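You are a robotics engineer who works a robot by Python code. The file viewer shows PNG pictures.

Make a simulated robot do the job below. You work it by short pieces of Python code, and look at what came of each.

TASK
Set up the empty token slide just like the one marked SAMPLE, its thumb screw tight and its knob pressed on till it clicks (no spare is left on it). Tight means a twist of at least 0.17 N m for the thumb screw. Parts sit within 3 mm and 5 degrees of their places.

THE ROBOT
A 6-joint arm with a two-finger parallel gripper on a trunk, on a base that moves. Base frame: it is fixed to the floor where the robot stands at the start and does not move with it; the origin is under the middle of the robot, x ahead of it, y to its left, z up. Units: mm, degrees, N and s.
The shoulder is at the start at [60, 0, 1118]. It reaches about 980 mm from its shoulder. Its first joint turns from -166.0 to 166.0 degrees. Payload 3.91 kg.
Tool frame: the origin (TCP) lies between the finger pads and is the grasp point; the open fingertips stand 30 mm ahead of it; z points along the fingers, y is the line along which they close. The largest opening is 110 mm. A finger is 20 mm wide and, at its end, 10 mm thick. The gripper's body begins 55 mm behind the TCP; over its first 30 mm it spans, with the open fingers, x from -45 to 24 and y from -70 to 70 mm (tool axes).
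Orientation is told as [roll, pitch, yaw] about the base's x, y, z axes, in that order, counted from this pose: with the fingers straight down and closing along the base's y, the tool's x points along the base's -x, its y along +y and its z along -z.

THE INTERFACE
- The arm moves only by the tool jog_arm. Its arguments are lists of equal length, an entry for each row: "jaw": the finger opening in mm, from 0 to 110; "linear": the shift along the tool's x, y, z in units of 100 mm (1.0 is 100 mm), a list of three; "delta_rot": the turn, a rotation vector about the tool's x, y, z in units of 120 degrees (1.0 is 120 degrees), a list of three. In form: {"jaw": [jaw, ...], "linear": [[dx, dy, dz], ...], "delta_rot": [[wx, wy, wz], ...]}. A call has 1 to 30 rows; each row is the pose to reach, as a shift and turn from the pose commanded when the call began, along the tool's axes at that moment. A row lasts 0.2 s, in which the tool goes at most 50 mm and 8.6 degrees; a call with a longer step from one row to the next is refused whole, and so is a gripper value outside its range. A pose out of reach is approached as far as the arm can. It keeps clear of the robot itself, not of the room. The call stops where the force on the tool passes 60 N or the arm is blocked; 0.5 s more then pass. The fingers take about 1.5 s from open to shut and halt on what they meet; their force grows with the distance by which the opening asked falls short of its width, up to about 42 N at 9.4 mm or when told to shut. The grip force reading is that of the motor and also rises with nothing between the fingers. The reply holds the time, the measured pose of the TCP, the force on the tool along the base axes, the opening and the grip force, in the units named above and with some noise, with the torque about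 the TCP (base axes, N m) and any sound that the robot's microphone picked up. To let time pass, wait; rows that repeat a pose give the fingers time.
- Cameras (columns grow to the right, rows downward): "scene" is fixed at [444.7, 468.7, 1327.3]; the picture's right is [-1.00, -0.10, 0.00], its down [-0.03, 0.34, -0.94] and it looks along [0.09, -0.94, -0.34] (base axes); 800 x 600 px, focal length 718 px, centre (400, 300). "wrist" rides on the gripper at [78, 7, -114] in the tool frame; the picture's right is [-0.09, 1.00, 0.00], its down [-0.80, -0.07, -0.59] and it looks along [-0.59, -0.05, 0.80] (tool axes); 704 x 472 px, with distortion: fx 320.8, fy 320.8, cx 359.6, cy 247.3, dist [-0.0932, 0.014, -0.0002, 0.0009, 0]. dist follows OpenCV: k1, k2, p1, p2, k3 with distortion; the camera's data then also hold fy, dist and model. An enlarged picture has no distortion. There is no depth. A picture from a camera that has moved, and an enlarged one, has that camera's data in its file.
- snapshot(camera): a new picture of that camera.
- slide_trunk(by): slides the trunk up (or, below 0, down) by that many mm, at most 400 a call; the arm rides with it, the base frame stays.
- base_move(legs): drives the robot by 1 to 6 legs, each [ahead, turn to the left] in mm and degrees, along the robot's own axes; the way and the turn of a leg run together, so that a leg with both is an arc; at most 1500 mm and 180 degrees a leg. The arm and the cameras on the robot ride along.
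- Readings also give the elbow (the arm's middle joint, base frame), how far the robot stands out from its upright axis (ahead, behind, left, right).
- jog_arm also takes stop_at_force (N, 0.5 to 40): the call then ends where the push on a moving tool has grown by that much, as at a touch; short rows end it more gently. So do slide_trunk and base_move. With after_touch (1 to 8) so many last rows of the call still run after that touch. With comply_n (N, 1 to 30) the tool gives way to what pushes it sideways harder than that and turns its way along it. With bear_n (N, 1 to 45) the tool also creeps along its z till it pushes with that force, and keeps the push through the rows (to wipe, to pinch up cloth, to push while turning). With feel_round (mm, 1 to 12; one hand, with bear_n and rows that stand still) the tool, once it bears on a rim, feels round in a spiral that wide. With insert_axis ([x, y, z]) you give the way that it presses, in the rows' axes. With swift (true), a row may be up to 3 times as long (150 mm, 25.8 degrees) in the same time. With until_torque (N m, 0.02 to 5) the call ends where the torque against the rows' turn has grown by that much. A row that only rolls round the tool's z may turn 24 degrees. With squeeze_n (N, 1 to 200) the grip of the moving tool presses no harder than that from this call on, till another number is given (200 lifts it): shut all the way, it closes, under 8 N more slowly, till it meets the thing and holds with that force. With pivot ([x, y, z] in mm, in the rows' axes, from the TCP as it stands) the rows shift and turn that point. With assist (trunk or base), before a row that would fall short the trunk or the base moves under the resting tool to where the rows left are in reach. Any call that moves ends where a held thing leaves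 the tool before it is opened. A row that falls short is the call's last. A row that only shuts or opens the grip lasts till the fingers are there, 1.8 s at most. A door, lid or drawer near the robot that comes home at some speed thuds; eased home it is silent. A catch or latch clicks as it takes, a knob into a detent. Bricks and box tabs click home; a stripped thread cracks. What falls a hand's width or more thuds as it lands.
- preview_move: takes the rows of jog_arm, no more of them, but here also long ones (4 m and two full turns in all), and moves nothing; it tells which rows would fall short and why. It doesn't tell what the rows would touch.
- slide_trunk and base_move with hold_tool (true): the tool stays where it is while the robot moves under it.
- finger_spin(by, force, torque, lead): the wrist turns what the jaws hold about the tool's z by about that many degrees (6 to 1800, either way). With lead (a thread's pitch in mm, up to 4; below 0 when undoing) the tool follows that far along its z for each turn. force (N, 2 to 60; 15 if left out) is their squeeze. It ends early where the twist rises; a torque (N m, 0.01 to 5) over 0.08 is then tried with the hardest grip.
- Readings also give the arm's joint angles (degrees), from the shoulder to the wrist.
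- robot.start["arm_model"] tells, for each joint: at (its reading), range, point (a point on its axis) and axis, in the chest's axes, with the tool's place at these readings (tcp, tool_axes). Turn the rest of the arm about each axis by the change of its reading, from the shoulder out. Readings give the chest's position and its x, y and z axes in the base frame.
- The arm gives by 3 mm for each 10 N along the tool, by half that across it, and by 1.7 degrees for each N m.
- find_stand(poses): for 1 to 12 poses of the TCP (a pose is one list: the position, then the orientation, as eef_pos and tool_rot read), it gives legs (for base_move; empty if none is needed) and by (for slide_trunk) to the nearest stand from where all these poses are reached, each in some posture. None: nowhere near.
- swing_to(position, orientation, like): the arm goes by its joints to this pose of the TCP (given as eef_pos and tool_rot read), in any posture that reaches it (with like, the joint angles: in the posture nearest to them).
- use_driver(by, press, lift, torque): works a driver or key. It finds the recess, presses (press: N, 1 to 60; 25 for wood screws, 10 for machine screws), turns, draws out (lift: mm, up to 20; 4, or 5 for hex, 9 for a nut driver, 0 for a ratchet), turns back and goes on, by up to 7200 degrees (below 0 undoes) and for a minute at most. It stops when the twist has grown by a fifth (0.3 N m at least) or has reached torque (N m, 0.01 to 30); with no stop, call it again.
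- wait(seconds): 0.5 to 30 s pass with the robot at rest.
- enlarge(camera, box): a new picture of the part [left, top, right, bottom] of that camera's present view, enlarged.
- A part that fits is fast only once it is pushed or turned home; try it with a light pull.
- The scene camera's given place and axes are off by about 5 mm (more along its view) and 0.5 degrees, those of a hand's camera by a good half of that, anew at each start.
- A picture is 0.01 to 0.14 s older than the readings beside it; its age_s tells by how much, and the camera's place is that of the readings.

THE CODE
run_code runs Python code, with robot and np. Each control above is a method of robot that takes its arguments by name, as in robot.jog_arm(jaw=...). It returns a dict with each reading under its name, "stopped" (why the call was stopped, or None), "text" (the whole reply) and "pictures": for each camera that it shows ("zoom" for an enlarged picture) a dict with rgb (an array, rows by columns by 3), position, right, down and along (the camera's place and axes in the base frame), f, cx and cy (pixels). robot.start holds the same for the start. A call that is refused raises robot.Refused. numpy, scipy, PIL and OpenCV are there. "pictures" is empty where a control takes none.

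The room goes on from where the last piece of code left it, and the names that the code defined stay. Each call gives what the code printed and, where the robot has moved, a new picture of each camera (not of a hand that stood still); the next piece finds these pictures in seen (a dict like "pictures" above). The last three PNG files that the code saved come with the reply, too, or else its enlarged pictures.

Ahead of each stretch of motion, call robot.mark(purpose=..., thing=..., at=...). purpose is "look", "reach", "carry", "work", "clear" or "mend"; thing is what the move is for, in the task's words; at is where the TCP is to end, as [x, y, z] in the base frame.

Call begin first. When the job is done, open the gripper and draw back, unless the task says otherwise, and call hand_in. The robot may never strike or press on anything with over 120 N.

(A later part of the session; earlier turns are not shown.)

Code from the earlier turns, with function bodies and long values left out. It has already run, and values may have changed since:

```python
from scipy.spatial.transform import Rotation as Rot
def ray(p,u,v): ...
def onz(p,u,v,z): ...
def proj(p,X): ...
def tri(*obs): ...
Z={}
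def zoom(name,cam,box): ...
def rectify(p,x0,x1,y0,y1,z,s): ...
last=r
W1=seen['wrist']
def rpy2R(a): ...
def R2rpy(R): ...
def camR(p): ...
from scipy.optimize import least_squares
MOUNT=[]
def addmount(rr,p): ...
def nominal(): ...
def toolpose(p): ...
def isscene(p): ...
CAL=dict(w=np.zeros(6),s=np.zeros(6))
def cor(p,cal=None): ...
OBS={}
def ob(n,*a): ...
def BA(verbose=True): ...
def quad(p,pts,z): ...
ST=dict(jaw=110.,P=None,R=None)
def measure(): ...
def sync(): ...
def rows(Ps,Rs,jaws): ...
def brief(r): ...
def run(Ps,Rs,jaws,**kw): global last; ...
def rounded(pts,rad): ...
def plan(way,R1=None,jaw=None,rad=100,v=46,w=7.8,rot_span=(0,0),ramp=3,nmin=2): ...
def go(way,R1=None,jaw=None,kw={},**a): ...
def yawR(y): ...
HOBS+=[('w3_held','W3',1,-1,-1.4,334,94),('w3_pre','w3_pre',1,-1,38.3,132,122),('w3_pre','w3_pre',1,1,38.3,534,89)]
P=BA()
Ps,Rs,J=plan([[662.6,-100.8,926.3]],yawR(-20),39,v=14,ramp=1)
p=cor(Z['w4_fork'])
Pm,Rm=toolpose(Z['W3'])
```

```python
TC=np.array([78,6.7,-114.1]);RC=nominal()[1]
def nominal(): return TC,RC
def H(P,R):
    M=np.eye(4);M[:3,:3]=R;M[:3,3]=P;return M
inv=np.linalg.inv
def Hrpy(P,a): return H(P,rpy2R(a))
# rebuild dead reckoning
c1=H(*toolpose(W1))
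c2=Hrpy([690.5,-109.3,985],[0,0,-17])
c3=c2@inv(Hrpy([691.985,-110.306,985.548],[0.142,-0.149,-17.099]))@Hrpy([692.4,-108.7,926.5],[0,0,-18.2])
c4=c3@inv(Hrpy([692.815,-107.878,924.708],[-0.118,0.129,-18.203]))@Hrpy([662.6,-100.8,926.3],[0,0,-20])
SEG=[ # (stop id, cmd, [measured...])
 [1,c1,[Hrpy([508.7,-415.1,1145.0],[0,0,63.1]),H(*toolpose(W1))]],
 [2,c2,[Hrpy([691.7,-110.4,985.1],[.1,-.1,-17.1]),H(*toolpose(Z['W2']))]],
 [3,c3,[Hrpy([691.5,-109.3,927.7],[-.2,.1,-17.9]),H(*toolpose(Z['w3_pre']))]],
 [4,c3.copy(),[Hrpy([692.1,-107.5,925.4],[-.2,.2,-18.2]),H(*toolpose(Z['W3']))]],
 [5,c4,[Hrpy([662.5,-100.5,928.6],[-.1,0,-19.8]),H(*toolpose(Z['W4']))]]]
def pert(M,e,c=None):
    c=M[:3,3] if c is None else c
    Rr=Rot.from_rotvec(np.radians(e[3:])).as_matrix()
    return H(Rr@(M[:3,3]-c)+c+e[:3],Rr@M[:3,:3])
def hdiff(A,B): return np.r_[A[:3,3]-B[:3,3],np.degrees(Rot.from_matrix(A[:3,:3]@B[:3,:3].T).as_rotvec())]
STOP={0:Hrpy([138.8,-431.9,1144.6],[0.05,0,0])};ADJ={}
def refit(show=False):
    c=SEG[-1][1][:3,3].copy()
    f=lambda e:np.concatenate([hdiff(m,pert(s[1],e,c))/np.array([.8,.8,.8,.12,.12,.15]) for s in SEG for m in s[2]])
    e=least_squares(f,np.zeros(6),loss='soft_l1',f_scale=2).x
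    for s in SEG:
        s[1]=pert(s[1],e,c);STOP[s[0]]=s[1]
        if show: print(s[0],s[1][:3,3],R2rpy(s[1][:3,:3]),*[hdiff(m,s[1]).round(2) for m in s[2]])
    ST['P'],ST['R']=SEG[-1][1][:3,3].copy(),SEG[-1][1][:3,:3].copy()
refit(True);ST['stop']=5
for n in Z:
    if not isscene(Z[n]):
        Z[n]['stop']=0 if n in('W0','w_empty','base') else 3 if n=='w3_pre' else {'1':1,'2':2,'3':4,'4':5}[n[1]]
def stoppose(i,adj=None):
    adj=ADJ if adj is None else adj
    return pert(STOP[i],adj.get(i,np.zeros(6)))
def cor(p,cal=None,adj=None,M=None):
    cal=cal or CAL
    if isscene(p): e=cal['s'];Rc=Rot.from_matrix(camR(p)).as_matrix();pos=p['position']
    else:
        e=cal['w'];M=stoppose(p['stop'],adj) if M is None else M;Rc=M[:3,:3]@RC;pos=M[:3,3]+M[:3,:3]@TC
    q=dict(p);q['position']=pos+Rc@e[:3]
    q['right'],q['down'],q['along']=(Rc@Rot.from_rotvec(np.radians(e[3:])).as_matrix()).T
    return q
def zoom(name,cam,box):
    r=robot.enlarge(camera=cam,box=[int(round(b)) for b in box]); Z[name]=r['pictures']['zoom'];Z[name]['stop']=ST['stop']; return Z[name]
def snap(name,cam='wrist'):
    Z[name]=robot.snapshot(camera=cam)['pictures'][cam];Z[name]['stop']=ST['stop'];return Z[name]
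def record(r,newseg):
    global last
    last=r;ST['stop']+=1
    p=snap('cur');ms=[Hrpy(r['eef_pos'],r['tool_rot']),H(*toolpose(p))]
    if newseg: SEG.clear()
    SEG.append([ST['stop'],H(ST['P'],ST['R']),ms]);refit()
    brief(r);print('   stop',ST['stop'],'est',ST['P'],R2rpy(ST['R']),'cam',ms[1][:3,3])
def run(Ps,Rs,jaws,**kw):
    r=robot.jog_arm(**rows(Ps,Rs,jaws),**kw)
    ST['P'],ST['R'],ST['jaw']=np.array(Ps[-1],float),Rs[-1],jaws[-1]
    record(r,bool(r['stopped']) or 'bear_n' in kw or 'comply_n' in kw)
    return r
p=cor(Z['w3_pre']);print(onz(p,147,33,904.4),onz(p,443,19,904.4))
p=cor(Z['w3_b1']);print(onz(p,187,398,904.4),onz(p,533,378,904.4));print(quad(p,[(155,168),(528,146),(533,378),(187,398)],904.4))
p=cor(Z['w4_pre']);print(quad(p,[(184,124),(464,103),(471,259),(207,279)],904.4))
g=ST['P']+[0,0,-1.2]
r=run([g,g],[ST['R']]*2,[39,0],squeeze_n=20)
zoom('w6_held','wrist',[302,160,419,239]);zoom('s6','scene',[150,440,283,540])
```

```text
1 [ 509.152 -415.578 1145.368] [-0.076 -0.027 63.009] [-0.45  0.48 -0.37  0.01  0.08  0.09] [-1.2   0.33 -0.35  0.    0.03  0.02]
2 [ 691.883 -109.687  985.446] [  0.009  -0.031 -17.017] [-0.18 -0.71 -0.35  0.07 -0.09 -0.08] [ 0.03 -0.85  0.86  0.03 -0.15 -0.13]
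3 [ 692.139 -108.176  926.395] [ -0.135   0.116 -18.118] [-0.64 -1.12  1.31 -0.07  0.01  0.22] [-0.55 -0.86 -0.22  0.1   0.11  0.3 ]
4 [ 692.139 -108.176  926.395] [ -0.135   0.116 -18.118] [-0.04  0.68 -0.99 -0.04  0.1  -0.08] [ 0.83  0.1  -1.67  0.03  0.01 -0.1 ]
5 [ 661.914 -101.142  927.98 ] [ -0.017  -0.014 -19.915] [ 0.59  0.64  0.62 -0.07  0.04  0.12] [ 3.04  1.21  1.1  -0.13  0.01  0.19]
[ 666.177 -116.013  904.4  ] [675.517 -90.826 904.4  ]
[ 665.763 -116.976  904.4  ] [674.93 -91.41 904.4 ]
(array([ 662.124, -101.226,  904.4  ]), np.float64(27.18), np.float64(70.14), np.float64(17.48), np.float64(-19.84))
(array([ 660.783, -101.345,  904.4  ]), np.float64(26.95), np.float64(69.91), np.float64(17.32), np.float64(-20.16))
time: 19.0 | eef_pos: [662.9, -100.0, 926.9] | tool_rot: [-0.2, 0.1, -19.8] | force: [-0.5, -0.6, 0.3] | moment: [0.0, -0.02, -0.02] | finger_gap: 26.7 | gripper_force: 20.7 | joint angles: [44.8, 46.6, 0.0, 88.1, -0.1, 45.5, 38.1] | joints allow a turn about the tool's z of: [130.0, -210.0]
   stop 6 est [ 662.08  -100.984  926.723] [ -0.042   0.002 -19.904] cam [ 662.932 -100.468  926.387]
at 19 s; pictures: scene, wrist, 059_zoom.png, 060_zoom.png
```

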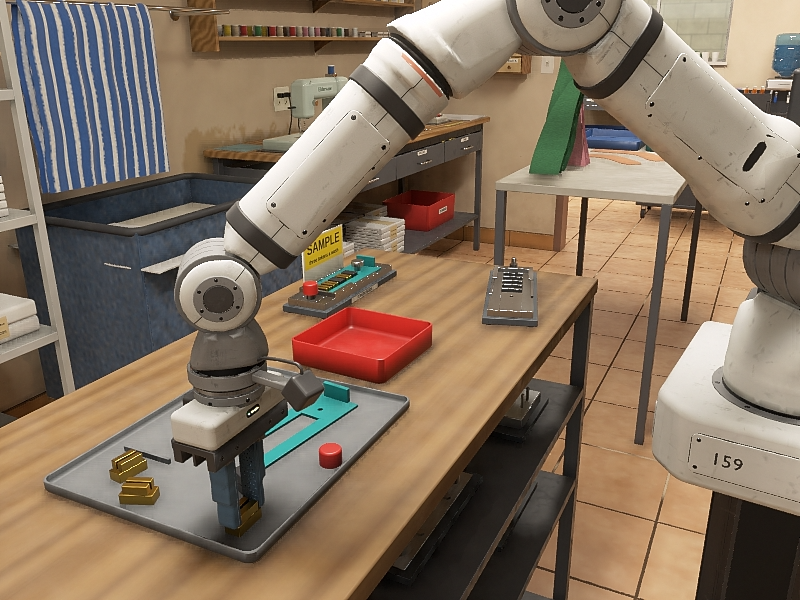

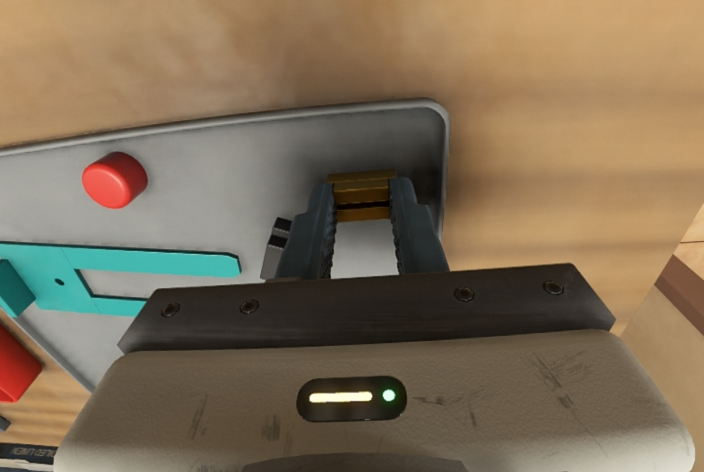

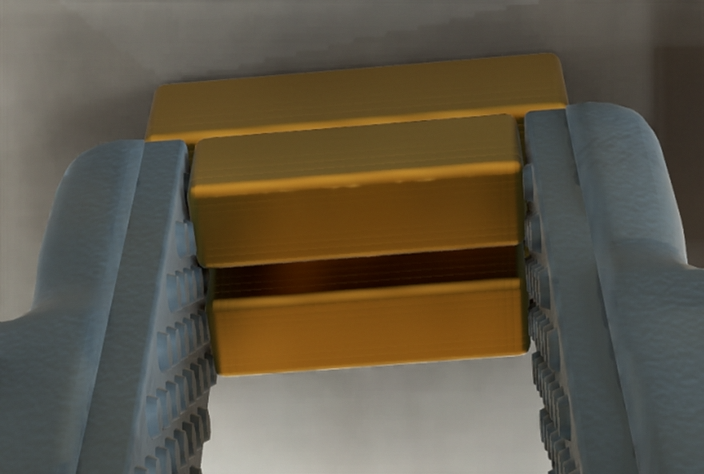

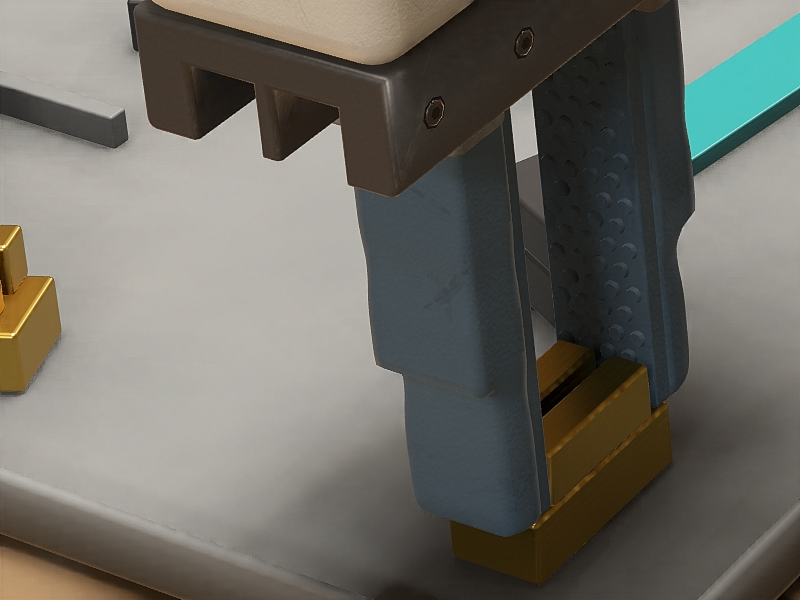

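```python
ob('hole',('w4_fork',221.5,268.5));ob('in2',('w4_fork',293,208));ob('in1',('w4_fork',381,333));ob('seam1',('w4_fork',228,114));ob('seam2',('w4_fork',428,405));ob('corner2',('w4_fork',114,393))
ob('c1a',('w4_pre',471,259));ob('c1b',('w4_pre',207,279));ob('c1c',('w4_pre',184,124));ob('c1d',('w4_pre',464,103))
HOBS+=[('s3','W3',1,-1,-1.4,447,418),('s4','W4',1,1,39.3,522,520),('s4','W4',1,-1,39.3,676,378),('w4_pre','W4',1,-1,39.3,128,98),('w4_pre','W4',1,1,39.3,537,65),('w6_held','w6_held',1,-1,26.7,186,139),('w6_held','w6_held',1,1,26.7,524,112)]
def BA(verbose=1):
    names=[n for n in OBS if len(OBS[n])>1]
    X0=[tri(*[(cor(Z[v]),a,b) for v,a,b in OBS[n]])[0] for n in names]
    views={v for n in names for v,_,_ in OBS[n]}|{h[0] for h in HOBS}|{h[1] for h in HOBS}
    stops=sorted({Z[v]['stop'] for v in views if not isscene(Z[v])});o=15+6*len(stops)
    byv={v:[(i,a,b) for i,n in enumerate(names) for vv,a,b in OBS[n] if vv==v] for v in views}
    def res(x):
        cal=dict(w=x[:6],s=x[6:12]);w,e,zt=x[12:15]
        adj={s:x[15+6*i:21+6*i] for i,s in enumerate(stops)}
        C={v:cor(Z[v],cal,adj) for v in views};X=x[o:].reshape(-1,3)
        r=[x[:3]/2.5,x[3:6]/0.3,x[6:9]/np.array([5,5,8]),x[9:12]/0.5,[(w-9.7)/.7,(e-.5)/.5,(zt-30)/.5]]
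        r+=[adj[s]/np.array([.6,.6,.6,.08,.08,.12]) for s in stops]
        for v,l in byv.items():
            if l: l=np.array(l);r.append(((proj(C[v],X[l[:,0].astype(int)])-l[:,1:])/1.3).ravel())
        for v,wv,sx,sy,g,a,b in HOBS:
            M=stoppose(Z[wv]['stop'],adj);r.append((proj(C[v],(M@[sx*w,sy*(g/2+e),zt,1])[:3])[0]-[a,b])/2)
        return np.concatenate(r)
    x0=np.concatenate([CAL['w'],CAL['s'],[9.7,.5,30],*[ADJ.get(s,np.zeros(6)) for s in stops],np.ravel(X0)])
    s=least_squares(res,x0,loss='soft_l1',f_scale=2,max_nfev=15)
    CAL['w']=s.x[:6];CAL['s']=s.x[6:12]
    for i,k in enumerate(stops): ADJ[k]=s.x[15+6*i:21+6*i]
    sd=np.sqrt(np.diag(np.linalg.inv(s.jac.T@s.jac)))
    P={n:s.x[o+3*i:o+3+3*i] for i,n in enumerate(names)}
    print('w',s.x[:6],sd[:6]);print('s',s.x[6:12],sd[6:12]);print('fing',s.x[12:15],'rms',np.sqrt(np.mean(s.fun**2)),'max',np.abs(s.fun).max())
    for k in stops:print('adj',k,ADJ[k].round(2))
    if verbose:
        for n in names: print(n,P[n].round(2),[ (v,round(float(np.linalg.norm(proj(cor(Z[v]),P[n])[0]-[a,b])),1)) for v,a,b in OBS[n]])
    return P
P=BA()
Ec=cor(Z['empty']);zs=(P['bodyc1'][2]+P['bodyc2'][2])/2
for u,v in [(421,186),(419,210),(417,236),(415,263),(413,291),(411,315),(408,342),(249,430),(555,447)]:print(onz(Ec,u,v,zs))
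```

```text
w [-0.056  2.358 -0.397  0.064 -0.403 -0.129] [0.371 0.599 0.559 0.18  0.12  0.079]
s [-2.193 -2.91  -2.347  0.078 -0.311  0.352] [2.325 2.503 1.673 0.154 0.153 0.124]
fing [ 9.759  0.749 30.284] rms 0.5133204038591387 max 3.18788748600617
adj 0 [ 0.1  -0.16  0.33 -0.04 -0.03 -0.02]
adj 1 [-0.97 -0.09 -0.39 -0.    0.06  0.05]
adj 2 [-0.58 -0.42  0.09 -0.01  0.01 -0.08]
adj 3 [-0. -0.  0. -0. -0. -0.]
adj 4 [ 0.03  0.06 -0.55  0.1  -0.01 -0.11]
adj 5 [ 1.22  0.37  0.16 -0.06  0.    0.06]
adj 6 [-0. -0.  0.  0. -0.  0.]
pin [ 362.81 -901.97  925.03] [('empty', 1.3), ('w_empty', 1.6)]
basec [ 315.63 -921.17  890.8 ] [('empty', 0.4), ('w_empty', 0.6)]
bodyc1 [ 323.97 -914.77  903.42] [('empty', 0.9), ('w_empty', 1.1)]
bodyc2 [ 399.57 -921.65  903.09] [('empty', 0.2), ('w_empty', 0.3)]
lipend [ 331.08 -811.32  912.27] [('empty', 0.9), ('w_empty', 1.1)]
hole [ 633.96 -332.81  885.67] [('tray', 1.3), ('w1_fork', 0.3), ('w2_fork', 0.5), ('w3_fork', 0.1), ('w4_fork', 0.3)]
corner [ 587.46 -349.92  885.86] [('tray', 1.1), ('w1_fork', 0.7), ('w2_fork', 0.4)]
in1 [ 655.59 -322.39  885.49] [('tray', 1.1), ('w1_fork', 1.1), ('w2_fork', 0.8), ('w3_fork', 0.8), ('w4_fork', 0.1)]
in2 [ 630.23 -308.96  885.8 ] [('tray', 0.8), ('w1_fork', 0.1), ('w2_fork', 0.6), ('w3_fork', 0.2), ('w4_fork', 0.6)]
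k3top [ 717.97 -323.08  902.86] [('tray', 0.6), ('w1_fork', 0.4)]
corner2 [ 645.78 -380.82  885.67] [('w2_fork', 0.8), ('w1_fork', 0.3), ('w4_fork', 0.6)]
seam1 [ 613.52 -300.38  885.82] [('w2_fork', 0.5), ('w1_fork', 1.5), ('tray', 1.7), ('w3_fork', 0.1), ('w4_fork', 0.5)]
seam2 [ 671.75 -331.18  885.62] [('w2_fork', 0.2), ('w1_fork', 0.9), ('tray', 4.2), ('w3_fork', 0.8), ('w4_fork', 0.4)]
b1a [703.88 -98.22 904.39] [('trayA', 0.4), ('w2_b1', 0.3)]
b1b [ 695.75 -123.68  904.59] [('trayA', 0.8), ('w2_b1', 0.6)]
b1c [ 678.66 -117.81  905.45] [('trayA', 0.3), ('w2_b1', 0.2)]
b1d [687.27 -93.09 904.41] [('trayA', 0.8), ('w2_b1', 0.6)]
c1a [675.07 -91.33 904.13] [('s3', 0.1), ('w3_b1', 0.2), ('w4_pre', 0.3)]
c1b [ 665.81 -116.61  904.55] [('s3', 0.7), ('w3_b1', 0.2), ('w4_pre', 0.3)]
c1c [ 649.37 -110.62  904.78] [('s3', 0.3), ('w3_b1', 0.5), ('w4_pre', 0.8)]
c1d [658.6  -85.41 904.75] [('s3', 1.0), ('w3_b1', 0.3), ('w4_pre', 0.5)]
[ 364.757 -874.113  903.253]
[ 366.383 -851.36   903.253]
[ 368.044 -827.479  903.253]
[ 369.691 -803.484  903.253]
[ 371.323 -779.423  903.253]
[ 372.755 -759.428  903.253]
[ 374.515 -737.586  903.253]
[ 417.304 -667.918  903.253]
[ 341.508 -661.978  903.253]
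at 19 s; pictures: none, as the robot has not moved
```

```python
robot.mark(purpose='carry',thing='first brass token insert',at=[365.6,-862.7,935])
p0=ST['P']
r=go([[p0[0],p0[1],1040],[365.6,-862.7,1040],[365.6,-862.7,995]],yawR(-94.2),rad=130,rot_span=(40,40))
snap('W7')
zoom('w7_a','wrist',[270,60,450,181]);zoom('w7_held','wrist',[302,160,419,239]);zoom('w7_b','wrist',[265,0,445,121])
```

```text
time: 24.2 | eef_pos: [363.4, -862.7, 995.4] | tool_rot: [0.1, -0.1, -94.3] | force: [0.2, -0.2, -1.8] | moment: [0.0, 0.02, -0.01] | finger_gap: 26.7 | gripper_force: 20.6 | joint angles: [127.4, 44.6, 0.0, 79.4, 0.1, 55.8, 30.0] | joints allow a turn about the tool's z of: [140.0, -200.0]
   stop 7 est [ 364.763 -862.533  995.101] [  0.021  -0.015 -94.252] cam [ 364.097 -863.233  994.785]
at 24 s; pictures: scene, wrist, 065_zoom.png, 066_zoom.png, 067_zoom.png
```

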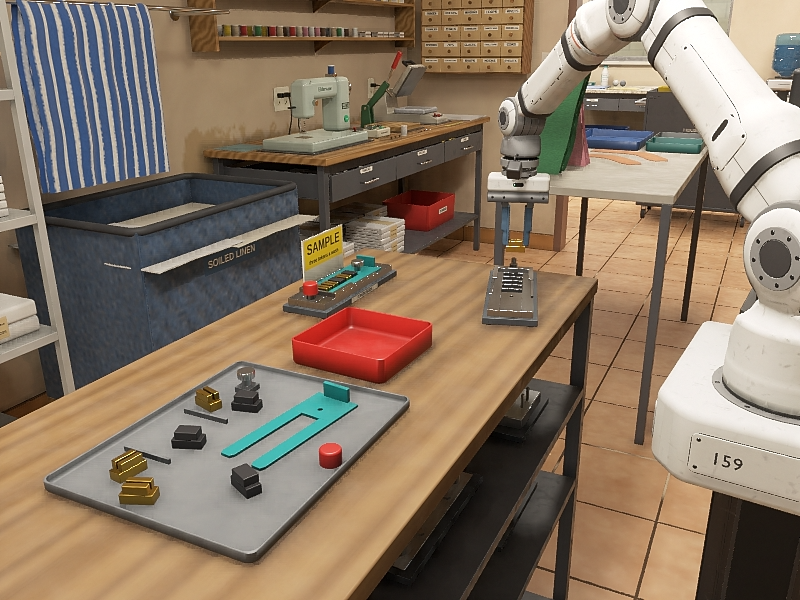

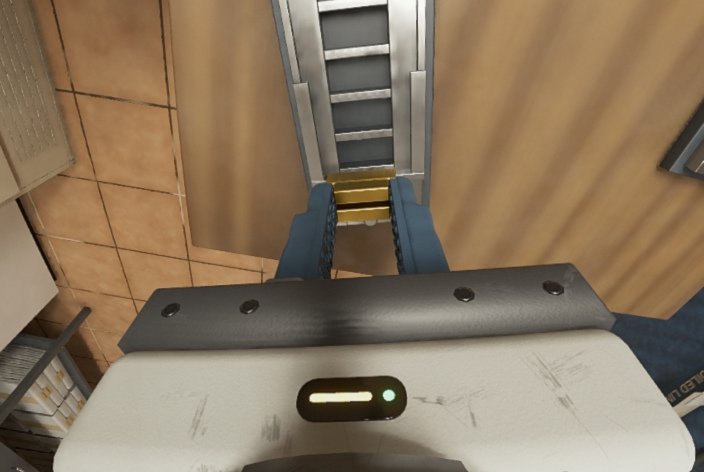

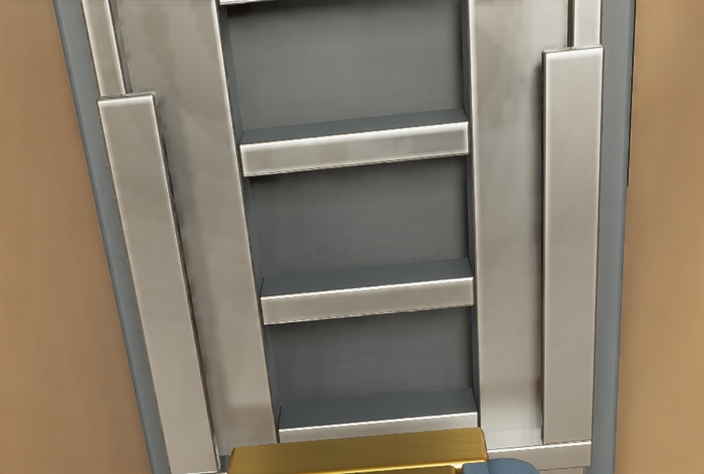

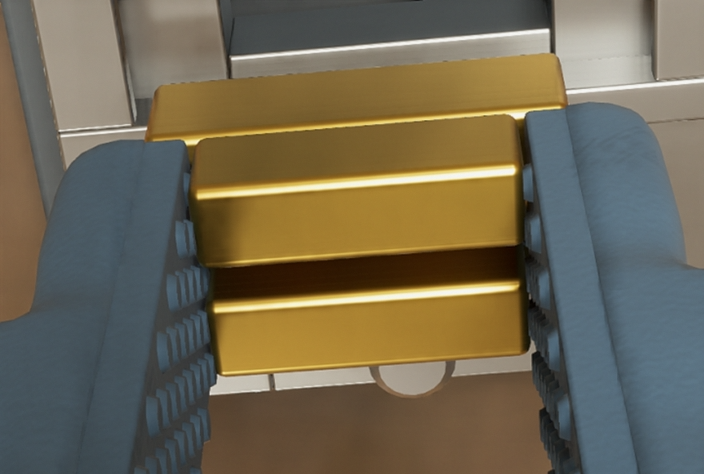

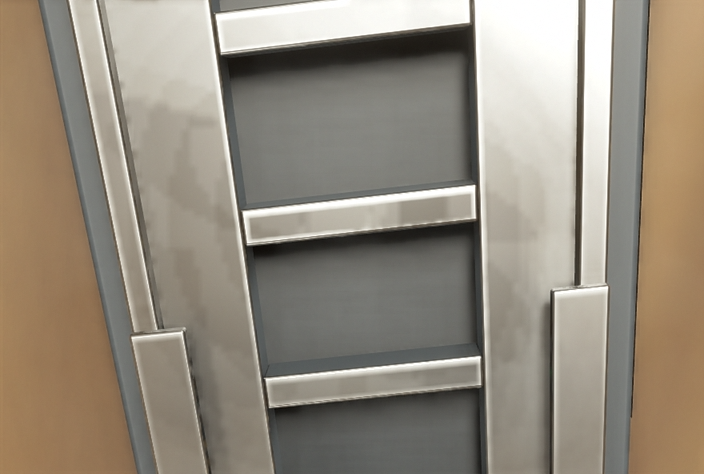

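```python
ob('r0L',('w7_a',278,429),('empty',485,190));ob('r0R',('w7_a',478,412),('empty',357,185))
ob('r1L',('w7_a',261,297),('empty',484,213));ob('r1R',('w7_a',474,278),('empty',354,208))
ob('r2L',('w7_a',240,145),('w7_b',265,378),('empty',483,240));ob('r2R',('w7_a',469,122),('w7_b',482,356),('empty',351,235))
ob('r3L',('w7_b',242,210),('empty',483,267));ob('r3R',('w7_b',476,185),('empty',348,261))
ob('lipend',('w7_a',97,99));ob('lipLi',('w7_a',154,95),('empty',524,226));ob('lipRi',('w7_a',543,52),('empty',312,217));ob('lipRo',('w7_a',604,48),('empty',281,216))
P=BA(0)
for n in P:
    if n[0] in 'rlp' or n[:2]=='bo':print(n,P[n].round(2),[ (v,round(float(np.linalg.norm(proj(cor(Z[v]),P[n])[0]-[a,b])),1)) for v,a,b in OBS[n]])
zs=np.mean([P[n][2] for n in P if n[0]=='r']);print(zs)
a=cor(Z['w7_a']);b=cor(Z['w7_b'])
print(quad(a,[(264,325),(475,305),(478,412),(278,429)],zs))
print(quad(a,[(244,177),(470,153),(474,278),(261,297)],zs))
print(quad(b,[(247,246),(477,219),(482,356),(265,378)],zs))
print(quad(b,[(220,55),(471,24),(476,185),(242,210)],zs))
def handcam(p): return cor(p,M=np.eye(4))
h=handcam(Z['w7_held'])
for z in (21,22,23):print(quad(h,[(189,192),(522,167),(531,353),(219,378)],z))
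for z in (42,43,44,45):print(onz(h,156,85,z),onz(h,558,52,z))
```

```text
w [-0.427  1.872 -0.641 -0.149 -0.273 -0.133] [0.304 0.538 0.543 0.158 0.096 0.073]
s [ 0.39  -2.659 -1.584  0.103 -0.486  0.45 ] [1.537 2.196 1.62  0.128 0.083 0.113]
fing [ 9.772  0.745 30.088] rms 0.4368721760118141 max 2.809974922329624
adj 0 [ 0.15 -0.11  0.29 -0.03 -0.03  0.01]
adj 1 [-0.52  0.19 -0.45  0.01  0.03  0.07]
adj 2 [-0.75 -0.35  0.09 -0.01  0.01 -0.09]
adj 3 [-0.  0.  0. -0.  0.  0.]
adj 4 [ 0.05  0.   -0.35  0.09 -0.   -0.11]
adj 5 [ 1.23  0.26  0.28 -0.06  0.    0.1 ]
adj 6 [-0.  0.  0. -0. -0.  0.]
adj 7 [ 0.06 -0.    0.07  0.   -0.    0.03]
pin [ 364.63 -901.48  925.07] [('empty', 1.2), ('w_empty', 1.6)]
bodyc1 [ 325.91 -914.3   903.35] [('empty', 0.8), ('w_empty', 1.0)]
bodyc2 [ 401.46 -920.95  903.29] [('empty', 0.3), ('w_empty', 0.4)]
lipend [ 332.79 -810.85  912.28] [('empty', 0.7), ('w_empty', 0.9), ('w7_a', 0.0)]
r0L [ 348.19 -870.15  903.62] [('w7_a', 0.3), ('empty', 0.5)]
r0R [ 384.96 -872.88  903.42] [('w7_a', 0.2), ('empty', 0.3)]
r1L [ 350.08 -845.87  904.45] [('w7_a', 0.1), ('empty', 0.2)]
r1R [ 386.61 -848.66  904.19] [('w7_a', 0.2), ('empty', 0.3)]
r2L [ 351.67 -821.93  904.24] [('w7_a', 0.3), ('w7_b', 0.3), ('empty', 0.1)]
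r2R [ 388.27 -824.55  903.98] [('w7_a', 0.2), ('w7_b', 0.1), ('empty', 0.1)]
r3L [ 353.25 -797.78  904.34] [('w7_b', 0.5), ('empty', 0.9)]
r3R [ 389.84 -800.45  904.31] [('w7_b', 0.1), ('empty', 0.1)]
lipLi [ 341.34 -811.76  911.96] [('w7_a', 0.0), ('empty', 0.1)]
lipRi [ 399.56 -815.51  911.98] [('w7_a', 0.2), ('empty', 0.5)]
lipRo [ 408.41 -816.45  911.82] [('w7_a', 0.3), ('empty', 0.5)]
904.0677106666678
(array([ 367.241, -861.653,  904.068]), np.float64(36.8), np.float64(-3.98), np.float64(19.31), np.float64(-94.13))
(array([ 368.967, -837.611,  904.068]), np.float64(36.66), np.float64(-3.95), np.float64(19.49), np.float64(-93.8))
(array([ 370.593, -813.529,  904.068]), np.float64(36.7), np.float64(-3.78), np.float64(19.49), np.float64(-93.82))
(array([ 372.214, -789.433,  904.068]), np.float64(36.7), np.float64(-3.98), np.float64(19.44), np.float64(-93.82))
(array([ 0.686,  0.107, 21.   ]), np.float64(26.41), np.float64(89.89), np.float64(17.32), np.float64(179.51))
(array([ 0.129,  0.063, 22.   ]), np.float64(26.6), np.float64(89.89), np.float64(17.45), np.float64(179.51))
(array([-0.429,  0.018, 23.   ]), np.float64(26.8), np.float64(89.89), np.float64(17.58), np.float64(179.51))
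[  9.621 -17.595  42.   ] [ 9.616 17.814 42.   ]
[  9.195 -17.745  43.   ] [ 9.19  17.888 43.   ]
[  8.768 -17.896  44.   ] [ 8.763 17.961 44.   ]
[  8.341 -18.047  45.   ] [ 8.336 18.035 45.   ]
at 24 s; pictures: none, as the robot has not moved
```

```python
def goset(way,R1=None,jaw=None,kw={},**a):
    Ps,Rs,J=plan(way,R1,jaw,**a)
    return run(Ps,Rs,J,**kw)
r=go([[367.2,-861.5,970],[367.2,-861.5,951.5]],yawR(-93.9),v=16,rad=10,ramp=2,rot_span=(0,12))
snap('W8')
zoom('w8_a','wrist',[265,65,455,193]);zoom('s8','scene',[455,215,575,305])
```

```text
time: 25.6 | eef_pos: [368.4, -863.0, 951.3] | tool_rot: [0.0, 0.0, -93.8] | force: [-0.7, -0.5, -1.2] | moment: [0.01, 0.0, -0.01] | finger_gap: 26.7 | gripper_force: 20.1 | joint angles: [127.0, 48.3, 0.0, 80.1, 0.1, 51.5, 29.8] | joints allow a turn about the tool's z of: [140.0, -200.0]
   stop 8 est [ 367.863 -861.873  951.432] [  0.018  -0.003 -93.853] cam [ 368.798 -863.293  951.106]
at 26 s; pictures: scene, wrist, 072_zoom.png, 073_zoom.png
```

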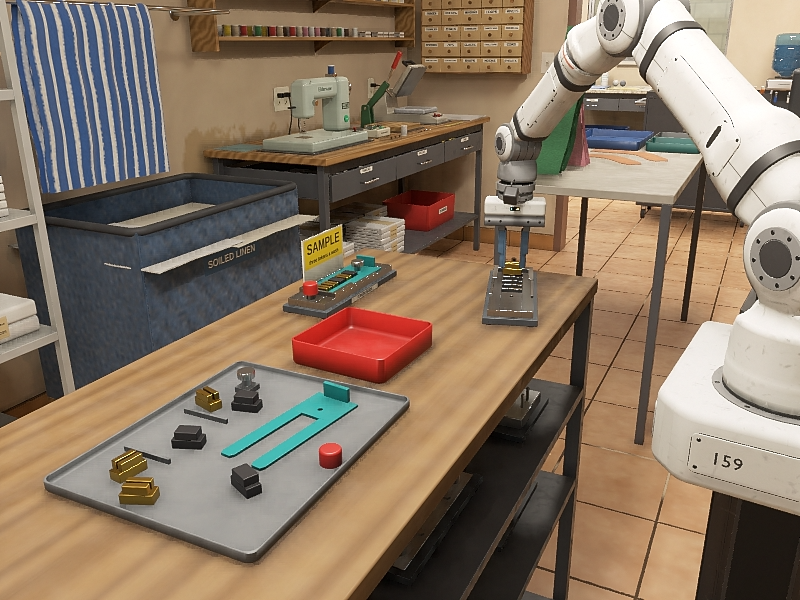

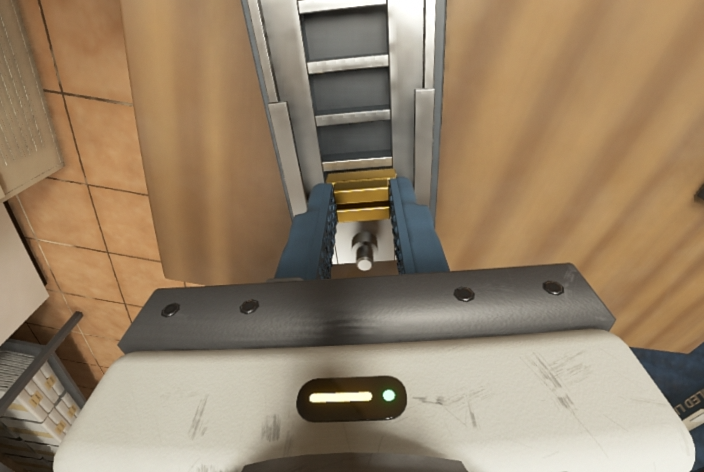

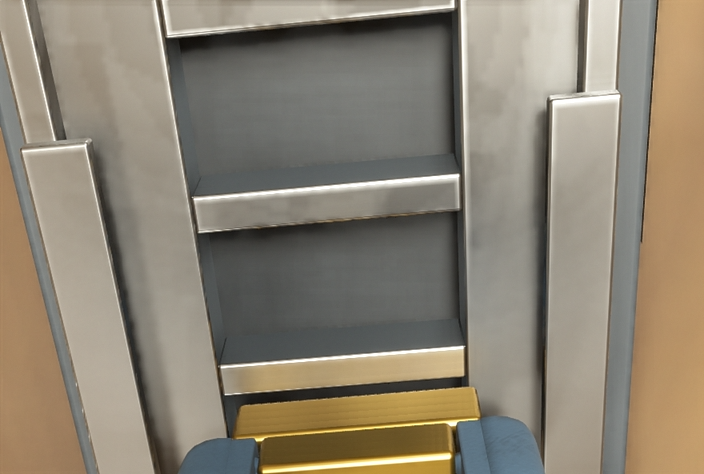

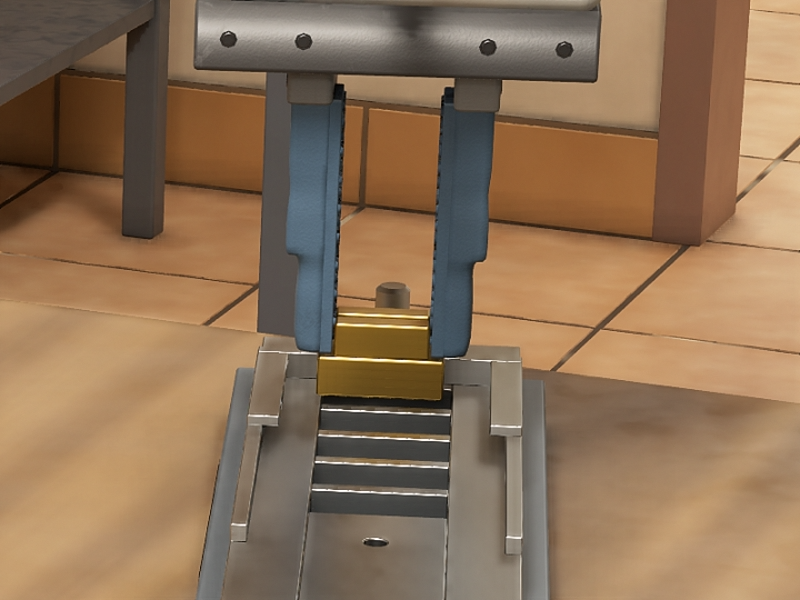

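```python
h=handcam(Z['w8_a'])
for z in (45,46,47,48):
    q=quad(h,[(193,198),(460,173),(466,345),(220,366)],z);q2=quad(h,[(198,234),(461,210),(466,345),(220,366)],z);print(q,q2)
print(onz(h,240,405,44),onz(h,475,386,44))
zoom('w8_pin','wrist',[305,205,422,284])
ob('r1L',('w8_a',220,366));ob('r1R',('w8_a',466,345));ob('r2L',('w8_a',193,198));ob('r2R',('w8_a',460,173))
ob('lipend',('w8_a',21,148));ob('lipLi',('w8_a',90,143));ob('lipRi',('w8_a',549,99));ob('lipRo',('w8_a',621,94))
P=BA(0)
for n in P:
    if n[0] in 'rlp' or n[:2]=='bo':print(n,P[n].round(2),[ (v,round(float(np.linalg.norm(proj(cor(Z[v]),P[n])[0]-[a,b])),1)) for v,a,b in OBS[n]])
refit(True)
```

```text
(array([26.768, -1.539, 45.   ]), np.float64(36.48), np.float64(89.96), np.float64(23.92), np.float64(179.96)) (array([24.379, -1.575, 45.   ]), np.float64(36.54), np.float64(89.97), np.float64(19.14), np.float64(179.74))
(array([26.456, -1.587, 46.   ]), np.float64(36.71), np.float64(89.96), np.float64(24.07), np.float64(179.96)) (array([24.052, -1.623, 46.   ]), np.float64(36.76), np.float64(89.97), np.float64(19.26), np.float64(179.74))
(array([26.144, -1.635, 47.   ]), np.float64(36.93), np.float64(89.96), np.float64(24.21), np.float64(179.96)) (array([23.725, -1.671, 47.   ]), np.float64(36.99), np.float64(89.97), np.float64(19.38), np.float64(179.74))
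(array([25.832, -1.683, 48.   ]), np.float64(37.16), np.float64(89.96), np.float64(24.36), np.float64(179.96)) (array([23.398, -1.719, 48.   ]), np.float64(37.22), np.float64(89.97), np.float64(19.5), np.float64(179.74))
[  8.832 -17.623  44.   ] [ 8.78  17.864 44.   ]
w [-0.271  1.92  -0.621 -0.132 -0.325 -0.143] [0.298 0.532 0.542 0.156 0.094 0.072]
s [-0.025 -1.96  -1.384  0.153 -0.463  0.453] [1.52  2.102 1.609 0.121 0.08  0.114]
fing [ 9.772  0.742 30.082] rms 0.45381298364500894 max 2.983658404704976
adj 0 [ 0.18 -0.13  0.35 -0.04 -0.04  0.01]
adj 1 [-0.71  0.17 -0.4   0.01  0.04  0.07]
adj 2 [-0.72 -0.36  0.1  -0.01  0.01 -0.1 ]
adj 3 [0. 0. 0. 0. 0. 0.]
adj 4 [ 0.05  0.01 -0.35  0.1  -0.   -0.12]
adj 5 [ 1.25  0.28  0.28 -0.06  0.    0.09]
adj 6 [-0. -0.  0.  0. -0. -0.]
adj 7 [-0.66  0.04  0.35  0.01  0.02  0.01]
adj 8 [ 0.89 -0.01 -0.38 -0.   -0.01  0.01]
pin [ 364.48 -901.77  925.52] [('empty', 1.2), ('w_empty', 1.6)]
bodyc1 [ 325.75 -914.61  903.81] [('empty', 0.8), ('w_empty', 1.0)]
bodyc2 [ 401.3  -921.27  903.75] [('empty', 0.3), ('w_empty', 0.4)]
lipend [ 332.65 -811.13  912.67] [('empty', 0.8), ('w_empty', 1.0), ('w7_a', 0.4), ('w8_a', 0.3)]
r0L [ 348.09 -870.36  904.07] [('w7_a', 0.3), ('empty', 0.4)]
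r0R [ 384.83 -873.06  903.89] [('w7_a', 0.2), ('empty', 0.3)]
r1L [ 349.88 -846.17  904.9 ] [('w7_a', 0.8), ('empty', 0.2), ('w8_a', 0.8)]
r1R [ 386.52 -848.83  904.62] [('w7_a', 0.6), ('empty', 0.2), ('w8_a', 0.4)]
r2L [ 351.52 -822.22  904.65] [('w7_a', 0.6), ('w7_b', 0.0), ('empty', 0.1), ('w8_a', 0.6)]
r2R [ 388.1  -824.8   904.37] [('w7_a', 0.1), ('w7_b', 0.3), ('empty', 0.2), ('w8_a', 0.4)]
r3L [ 353.13 -798.08  904.7 ] [('w7_b', 0.5), ('empty', 0.9)]
r3R [ 389.7  -800.74  904.68] [('w7_b', 0.1), ('empty', 0.2)]
lipLi [ 341.32 -812.02  912.29] [('w7_a', 0.6), ('empty', 0.5), ('w8_a', 0.7)]
lipRi [ 399.45 -815.86  912.37] [('w7_a', 0.7), ('empty', 0.4), ('w8_a', 0.5)]
lipRo [ 408.31 -816.75  912.21] [('w7_a', 0.1), ('empty', 0.6), ('w8_a', 0.4)]
1 [ 509.218 -415.541 1145.437] [-0.108  0.001 63.014] [-0.52  0.44 -0.44  0.05  0.1   0.09] [-1.27  0.3  -0.41  0.04  0.05  0.01]
2 [ 691.96  -109.742  985.352] [ -0.024  -0.057 -17.011] [-0.26 -0.66 -0.25  0.11 -0.08 -0.09] [-0.05 -0.79  0.96  0.07 -0.13 -0.13]
3 [ 692.231 -108.271  926.3  ] [ -0.168   0.089 -18.112] [-0.73 -1.03  1.4  -0.03  0.02  0.21] [-0.64 -0.76 -0.13  0.14  0.12  0.29]
4 [ 692.231 -108.271  926.3  ] [ -0.168   0.089 -18.112] [-0.13  0.77 -0.9   0.    0.12 -0.09] [ 0.73  0.2  -1.58  0.07  0.03 -0.11]
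5 [ 662.004 -101.239  927.873] [ -0.049  -0.041 -19.909] [ 0.5   0.74  0.73 -0.03  0.06  0.11] [ 2.95  1.31  1.21 -0.09  0.02  0.18]
6 [ 662.005 -101.24   926.673] [ -0.049  -0.041 -19.909] [ 0.9   1.24  0.23 -0.09  0.18  0.11] [ 0.93  0.77 -0.29 -0.12  0.2   0.05]
7 [ 365.413 -862.905  995.032] [  0.039  -0.018 -94.205] [-2.01  0.21  0.37 -0.09 -0.05 -0.09] [-1.32 -0.33 -0.25 -0.15 -0.17 -0.01]
8 [ 367.863 -861.873  951.432] [  0.018  -0.003 -93.853] [ 0.54 -1.13 -0.13  0.    0.02  0.05] [ 0.94 -1.42 -0.33 -0.1  -0.19  0.01]
at 26 s; pictures: 075_zoom.png
```

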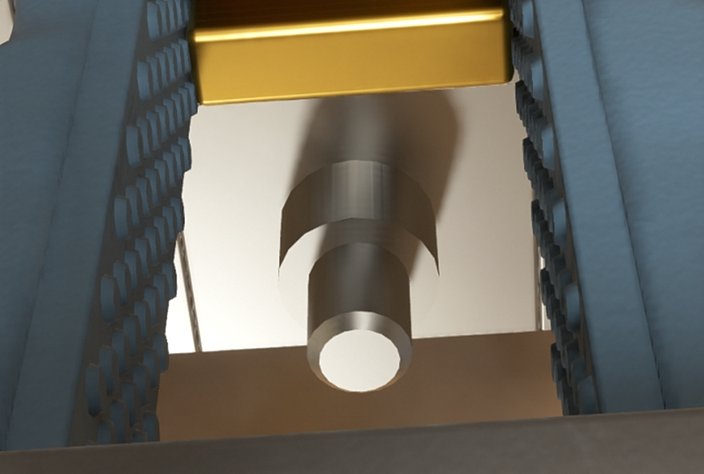

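```python
g=ST['P']+ST['R']@[0,-1.6,0.5]
r=run([g,g],[ST['R']]*2,[0,0])
zoom('w9_a','wrist',[265,65,455,193]);zoom('s9','scene',[455,215,575,305])
```

```text
time: 26.0 | eef_pos: [365.3, -861.8, 950.7] | tool_rot: [0.0, -0.1, -93.8] | force: [0.0, 0.0, -1.1] | moment: [-0.02, 0.03, -0.01] | finger_gap: 26.7 | gripper_force: 20.3 | joint angles: [127.1, 48.0, 0.0, 80.4, 0.1, 51.4, 29.7] | joints allow a turn about the tool's z of: [140.0, -200.0]
   stop 9 est [ 366.291 -861.792  951.027] [  0.023  -0.012 -93.848] cam [ 366.881 -861.821  951.848]
at 26 s; pictures: scene, wrist, 078_zoom.png, 079_zoom.png
```

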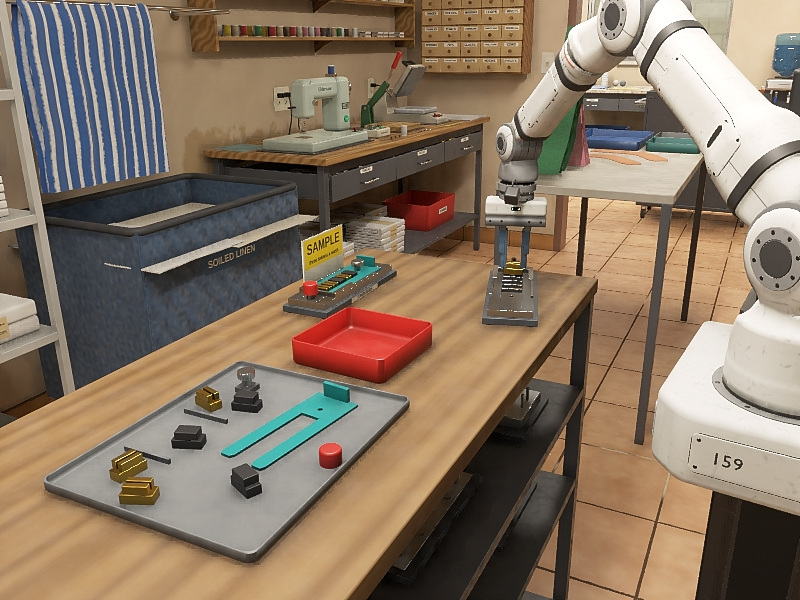

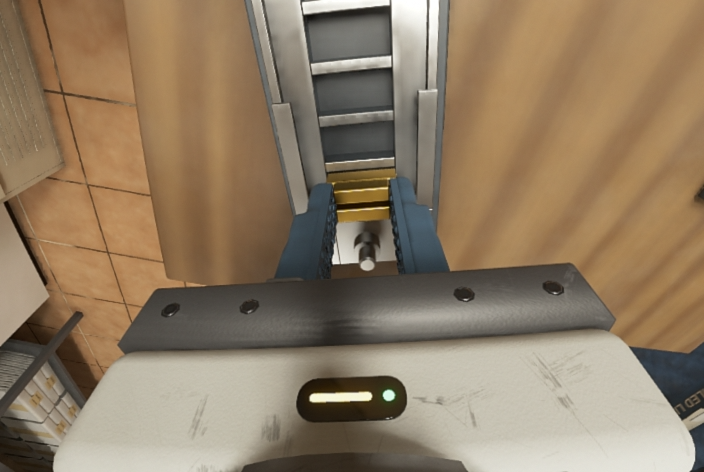

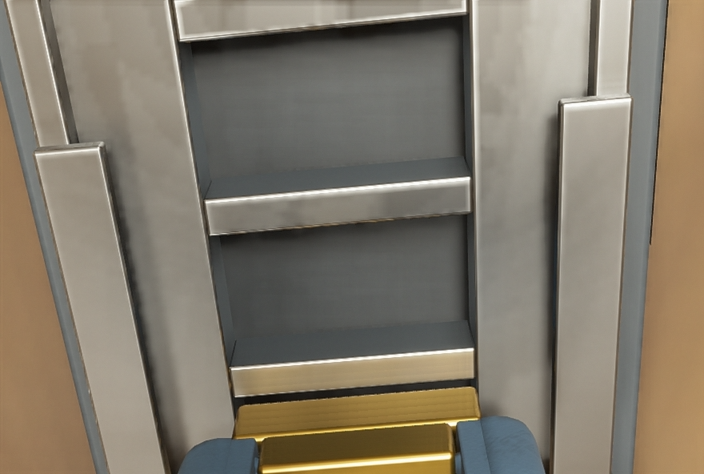

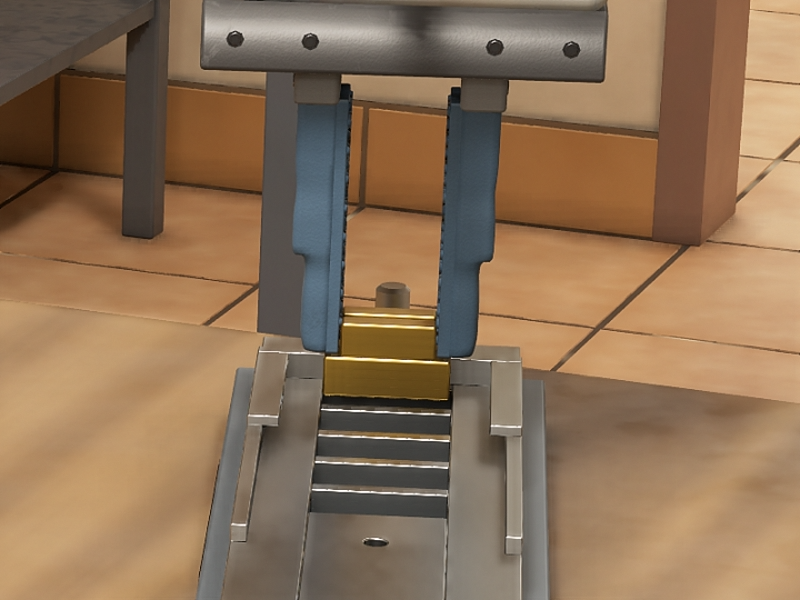

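```python
h=handcam(Z['w9_a'])
for z in (45,46,47):
    q=quad(h,[(205,201),(471,176),(475,347),(230,368)],z);q2=quad(h,[(210,237),(471,212),(475,347),(230,368)],z);print(q,q2)
q2=quad(h,[(210,237),(471,212),(475,347),(230,368)],46)
print(quad(handcam(Z['w7_held']),[(189,192),(522,167),(531,353),(219,378)],22.2))
d=np.array([q2[0][0]-24.05,q2[0][1]-0.08,0]);print(d)
assert np.linalg.norm(d)<0.8
g=ST['P']+ST['R']@d
Ps=[g+[0,0,-k] for k in (0.7,1.7,3,5,7.5,10,12,13.5,14.5,15.3)]
r=run(Ps,[ST['R']]*len(Ps),[0]*len(Ps),stop_at_force=4)
zoom('w10_a','wrist',[265,105,455,233]);zoom('s10','scene',[455,215,575,305])
```

```text
(array([26.293, -0.092, 45.   ]), np.float64(36.36), np.float64(89.94), np.float64(23.82), np.float64(-179.68)) (array([23.932, -0.148, 45.   ]), np.float64(36.36), np.float64(89.83), np.float64(19.1), np.float64(-179.93))
(array([25.979, -0.132, 46.   ]), np.float64(36.59), np.float64(89.94), np.float64(23.97), np.float64(-179.68)) (array([23.603, -0.188, 46.   ]), np.float64(36.58), np.float64(89.83), np.float64(19.22), np.float64(-179.93))
(array([25.664, -0.172, 47.   ]), np.float64(36.82), np.float64(89.94), np.float64(24.12), np.float64(-179.68)) (array([23.274, -0.229, 47.   ]), np.float64(36.81), np.float64(89.83), np.float64(19.34), np.float64(-179.93))
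(array([ 0.014,  0.064, 22.2  ]), np.float64(26.64), np.float64(89.88), np.float64(17.47), np.float64(179.53))
[-0.447 -0.268  0.   ]
time: 28.6 | eef_pos: [366.3, -862.5, 937.4] | tool_rot: [0.5, -0.3, -93.9] | force: [3.5, -0.8, -1.2] | moment: [0.0, -0.1, -0.02] | finger_gap: 26.7 | gripper_force: 20.1 | joint angles: [127.3, 48.9, 0.0, 81.1, 0.5, 49.5, 29.4] | joints allow a turn about the tool's z of: [140.0, -200.0] | stopped in row 10: the force on the tool changed by as much as was asked; the commanded pose now lies on the row's line, as far along as the tool got
   stop 10 est [ 366.253 -862.538  936.576] [  0.549  -0.229 -93.852] cam [ 366.206 -862.575  935.751]
at 29 s; pictures: scene, wrist, 083_zoom.png, 084_zoom.png
```

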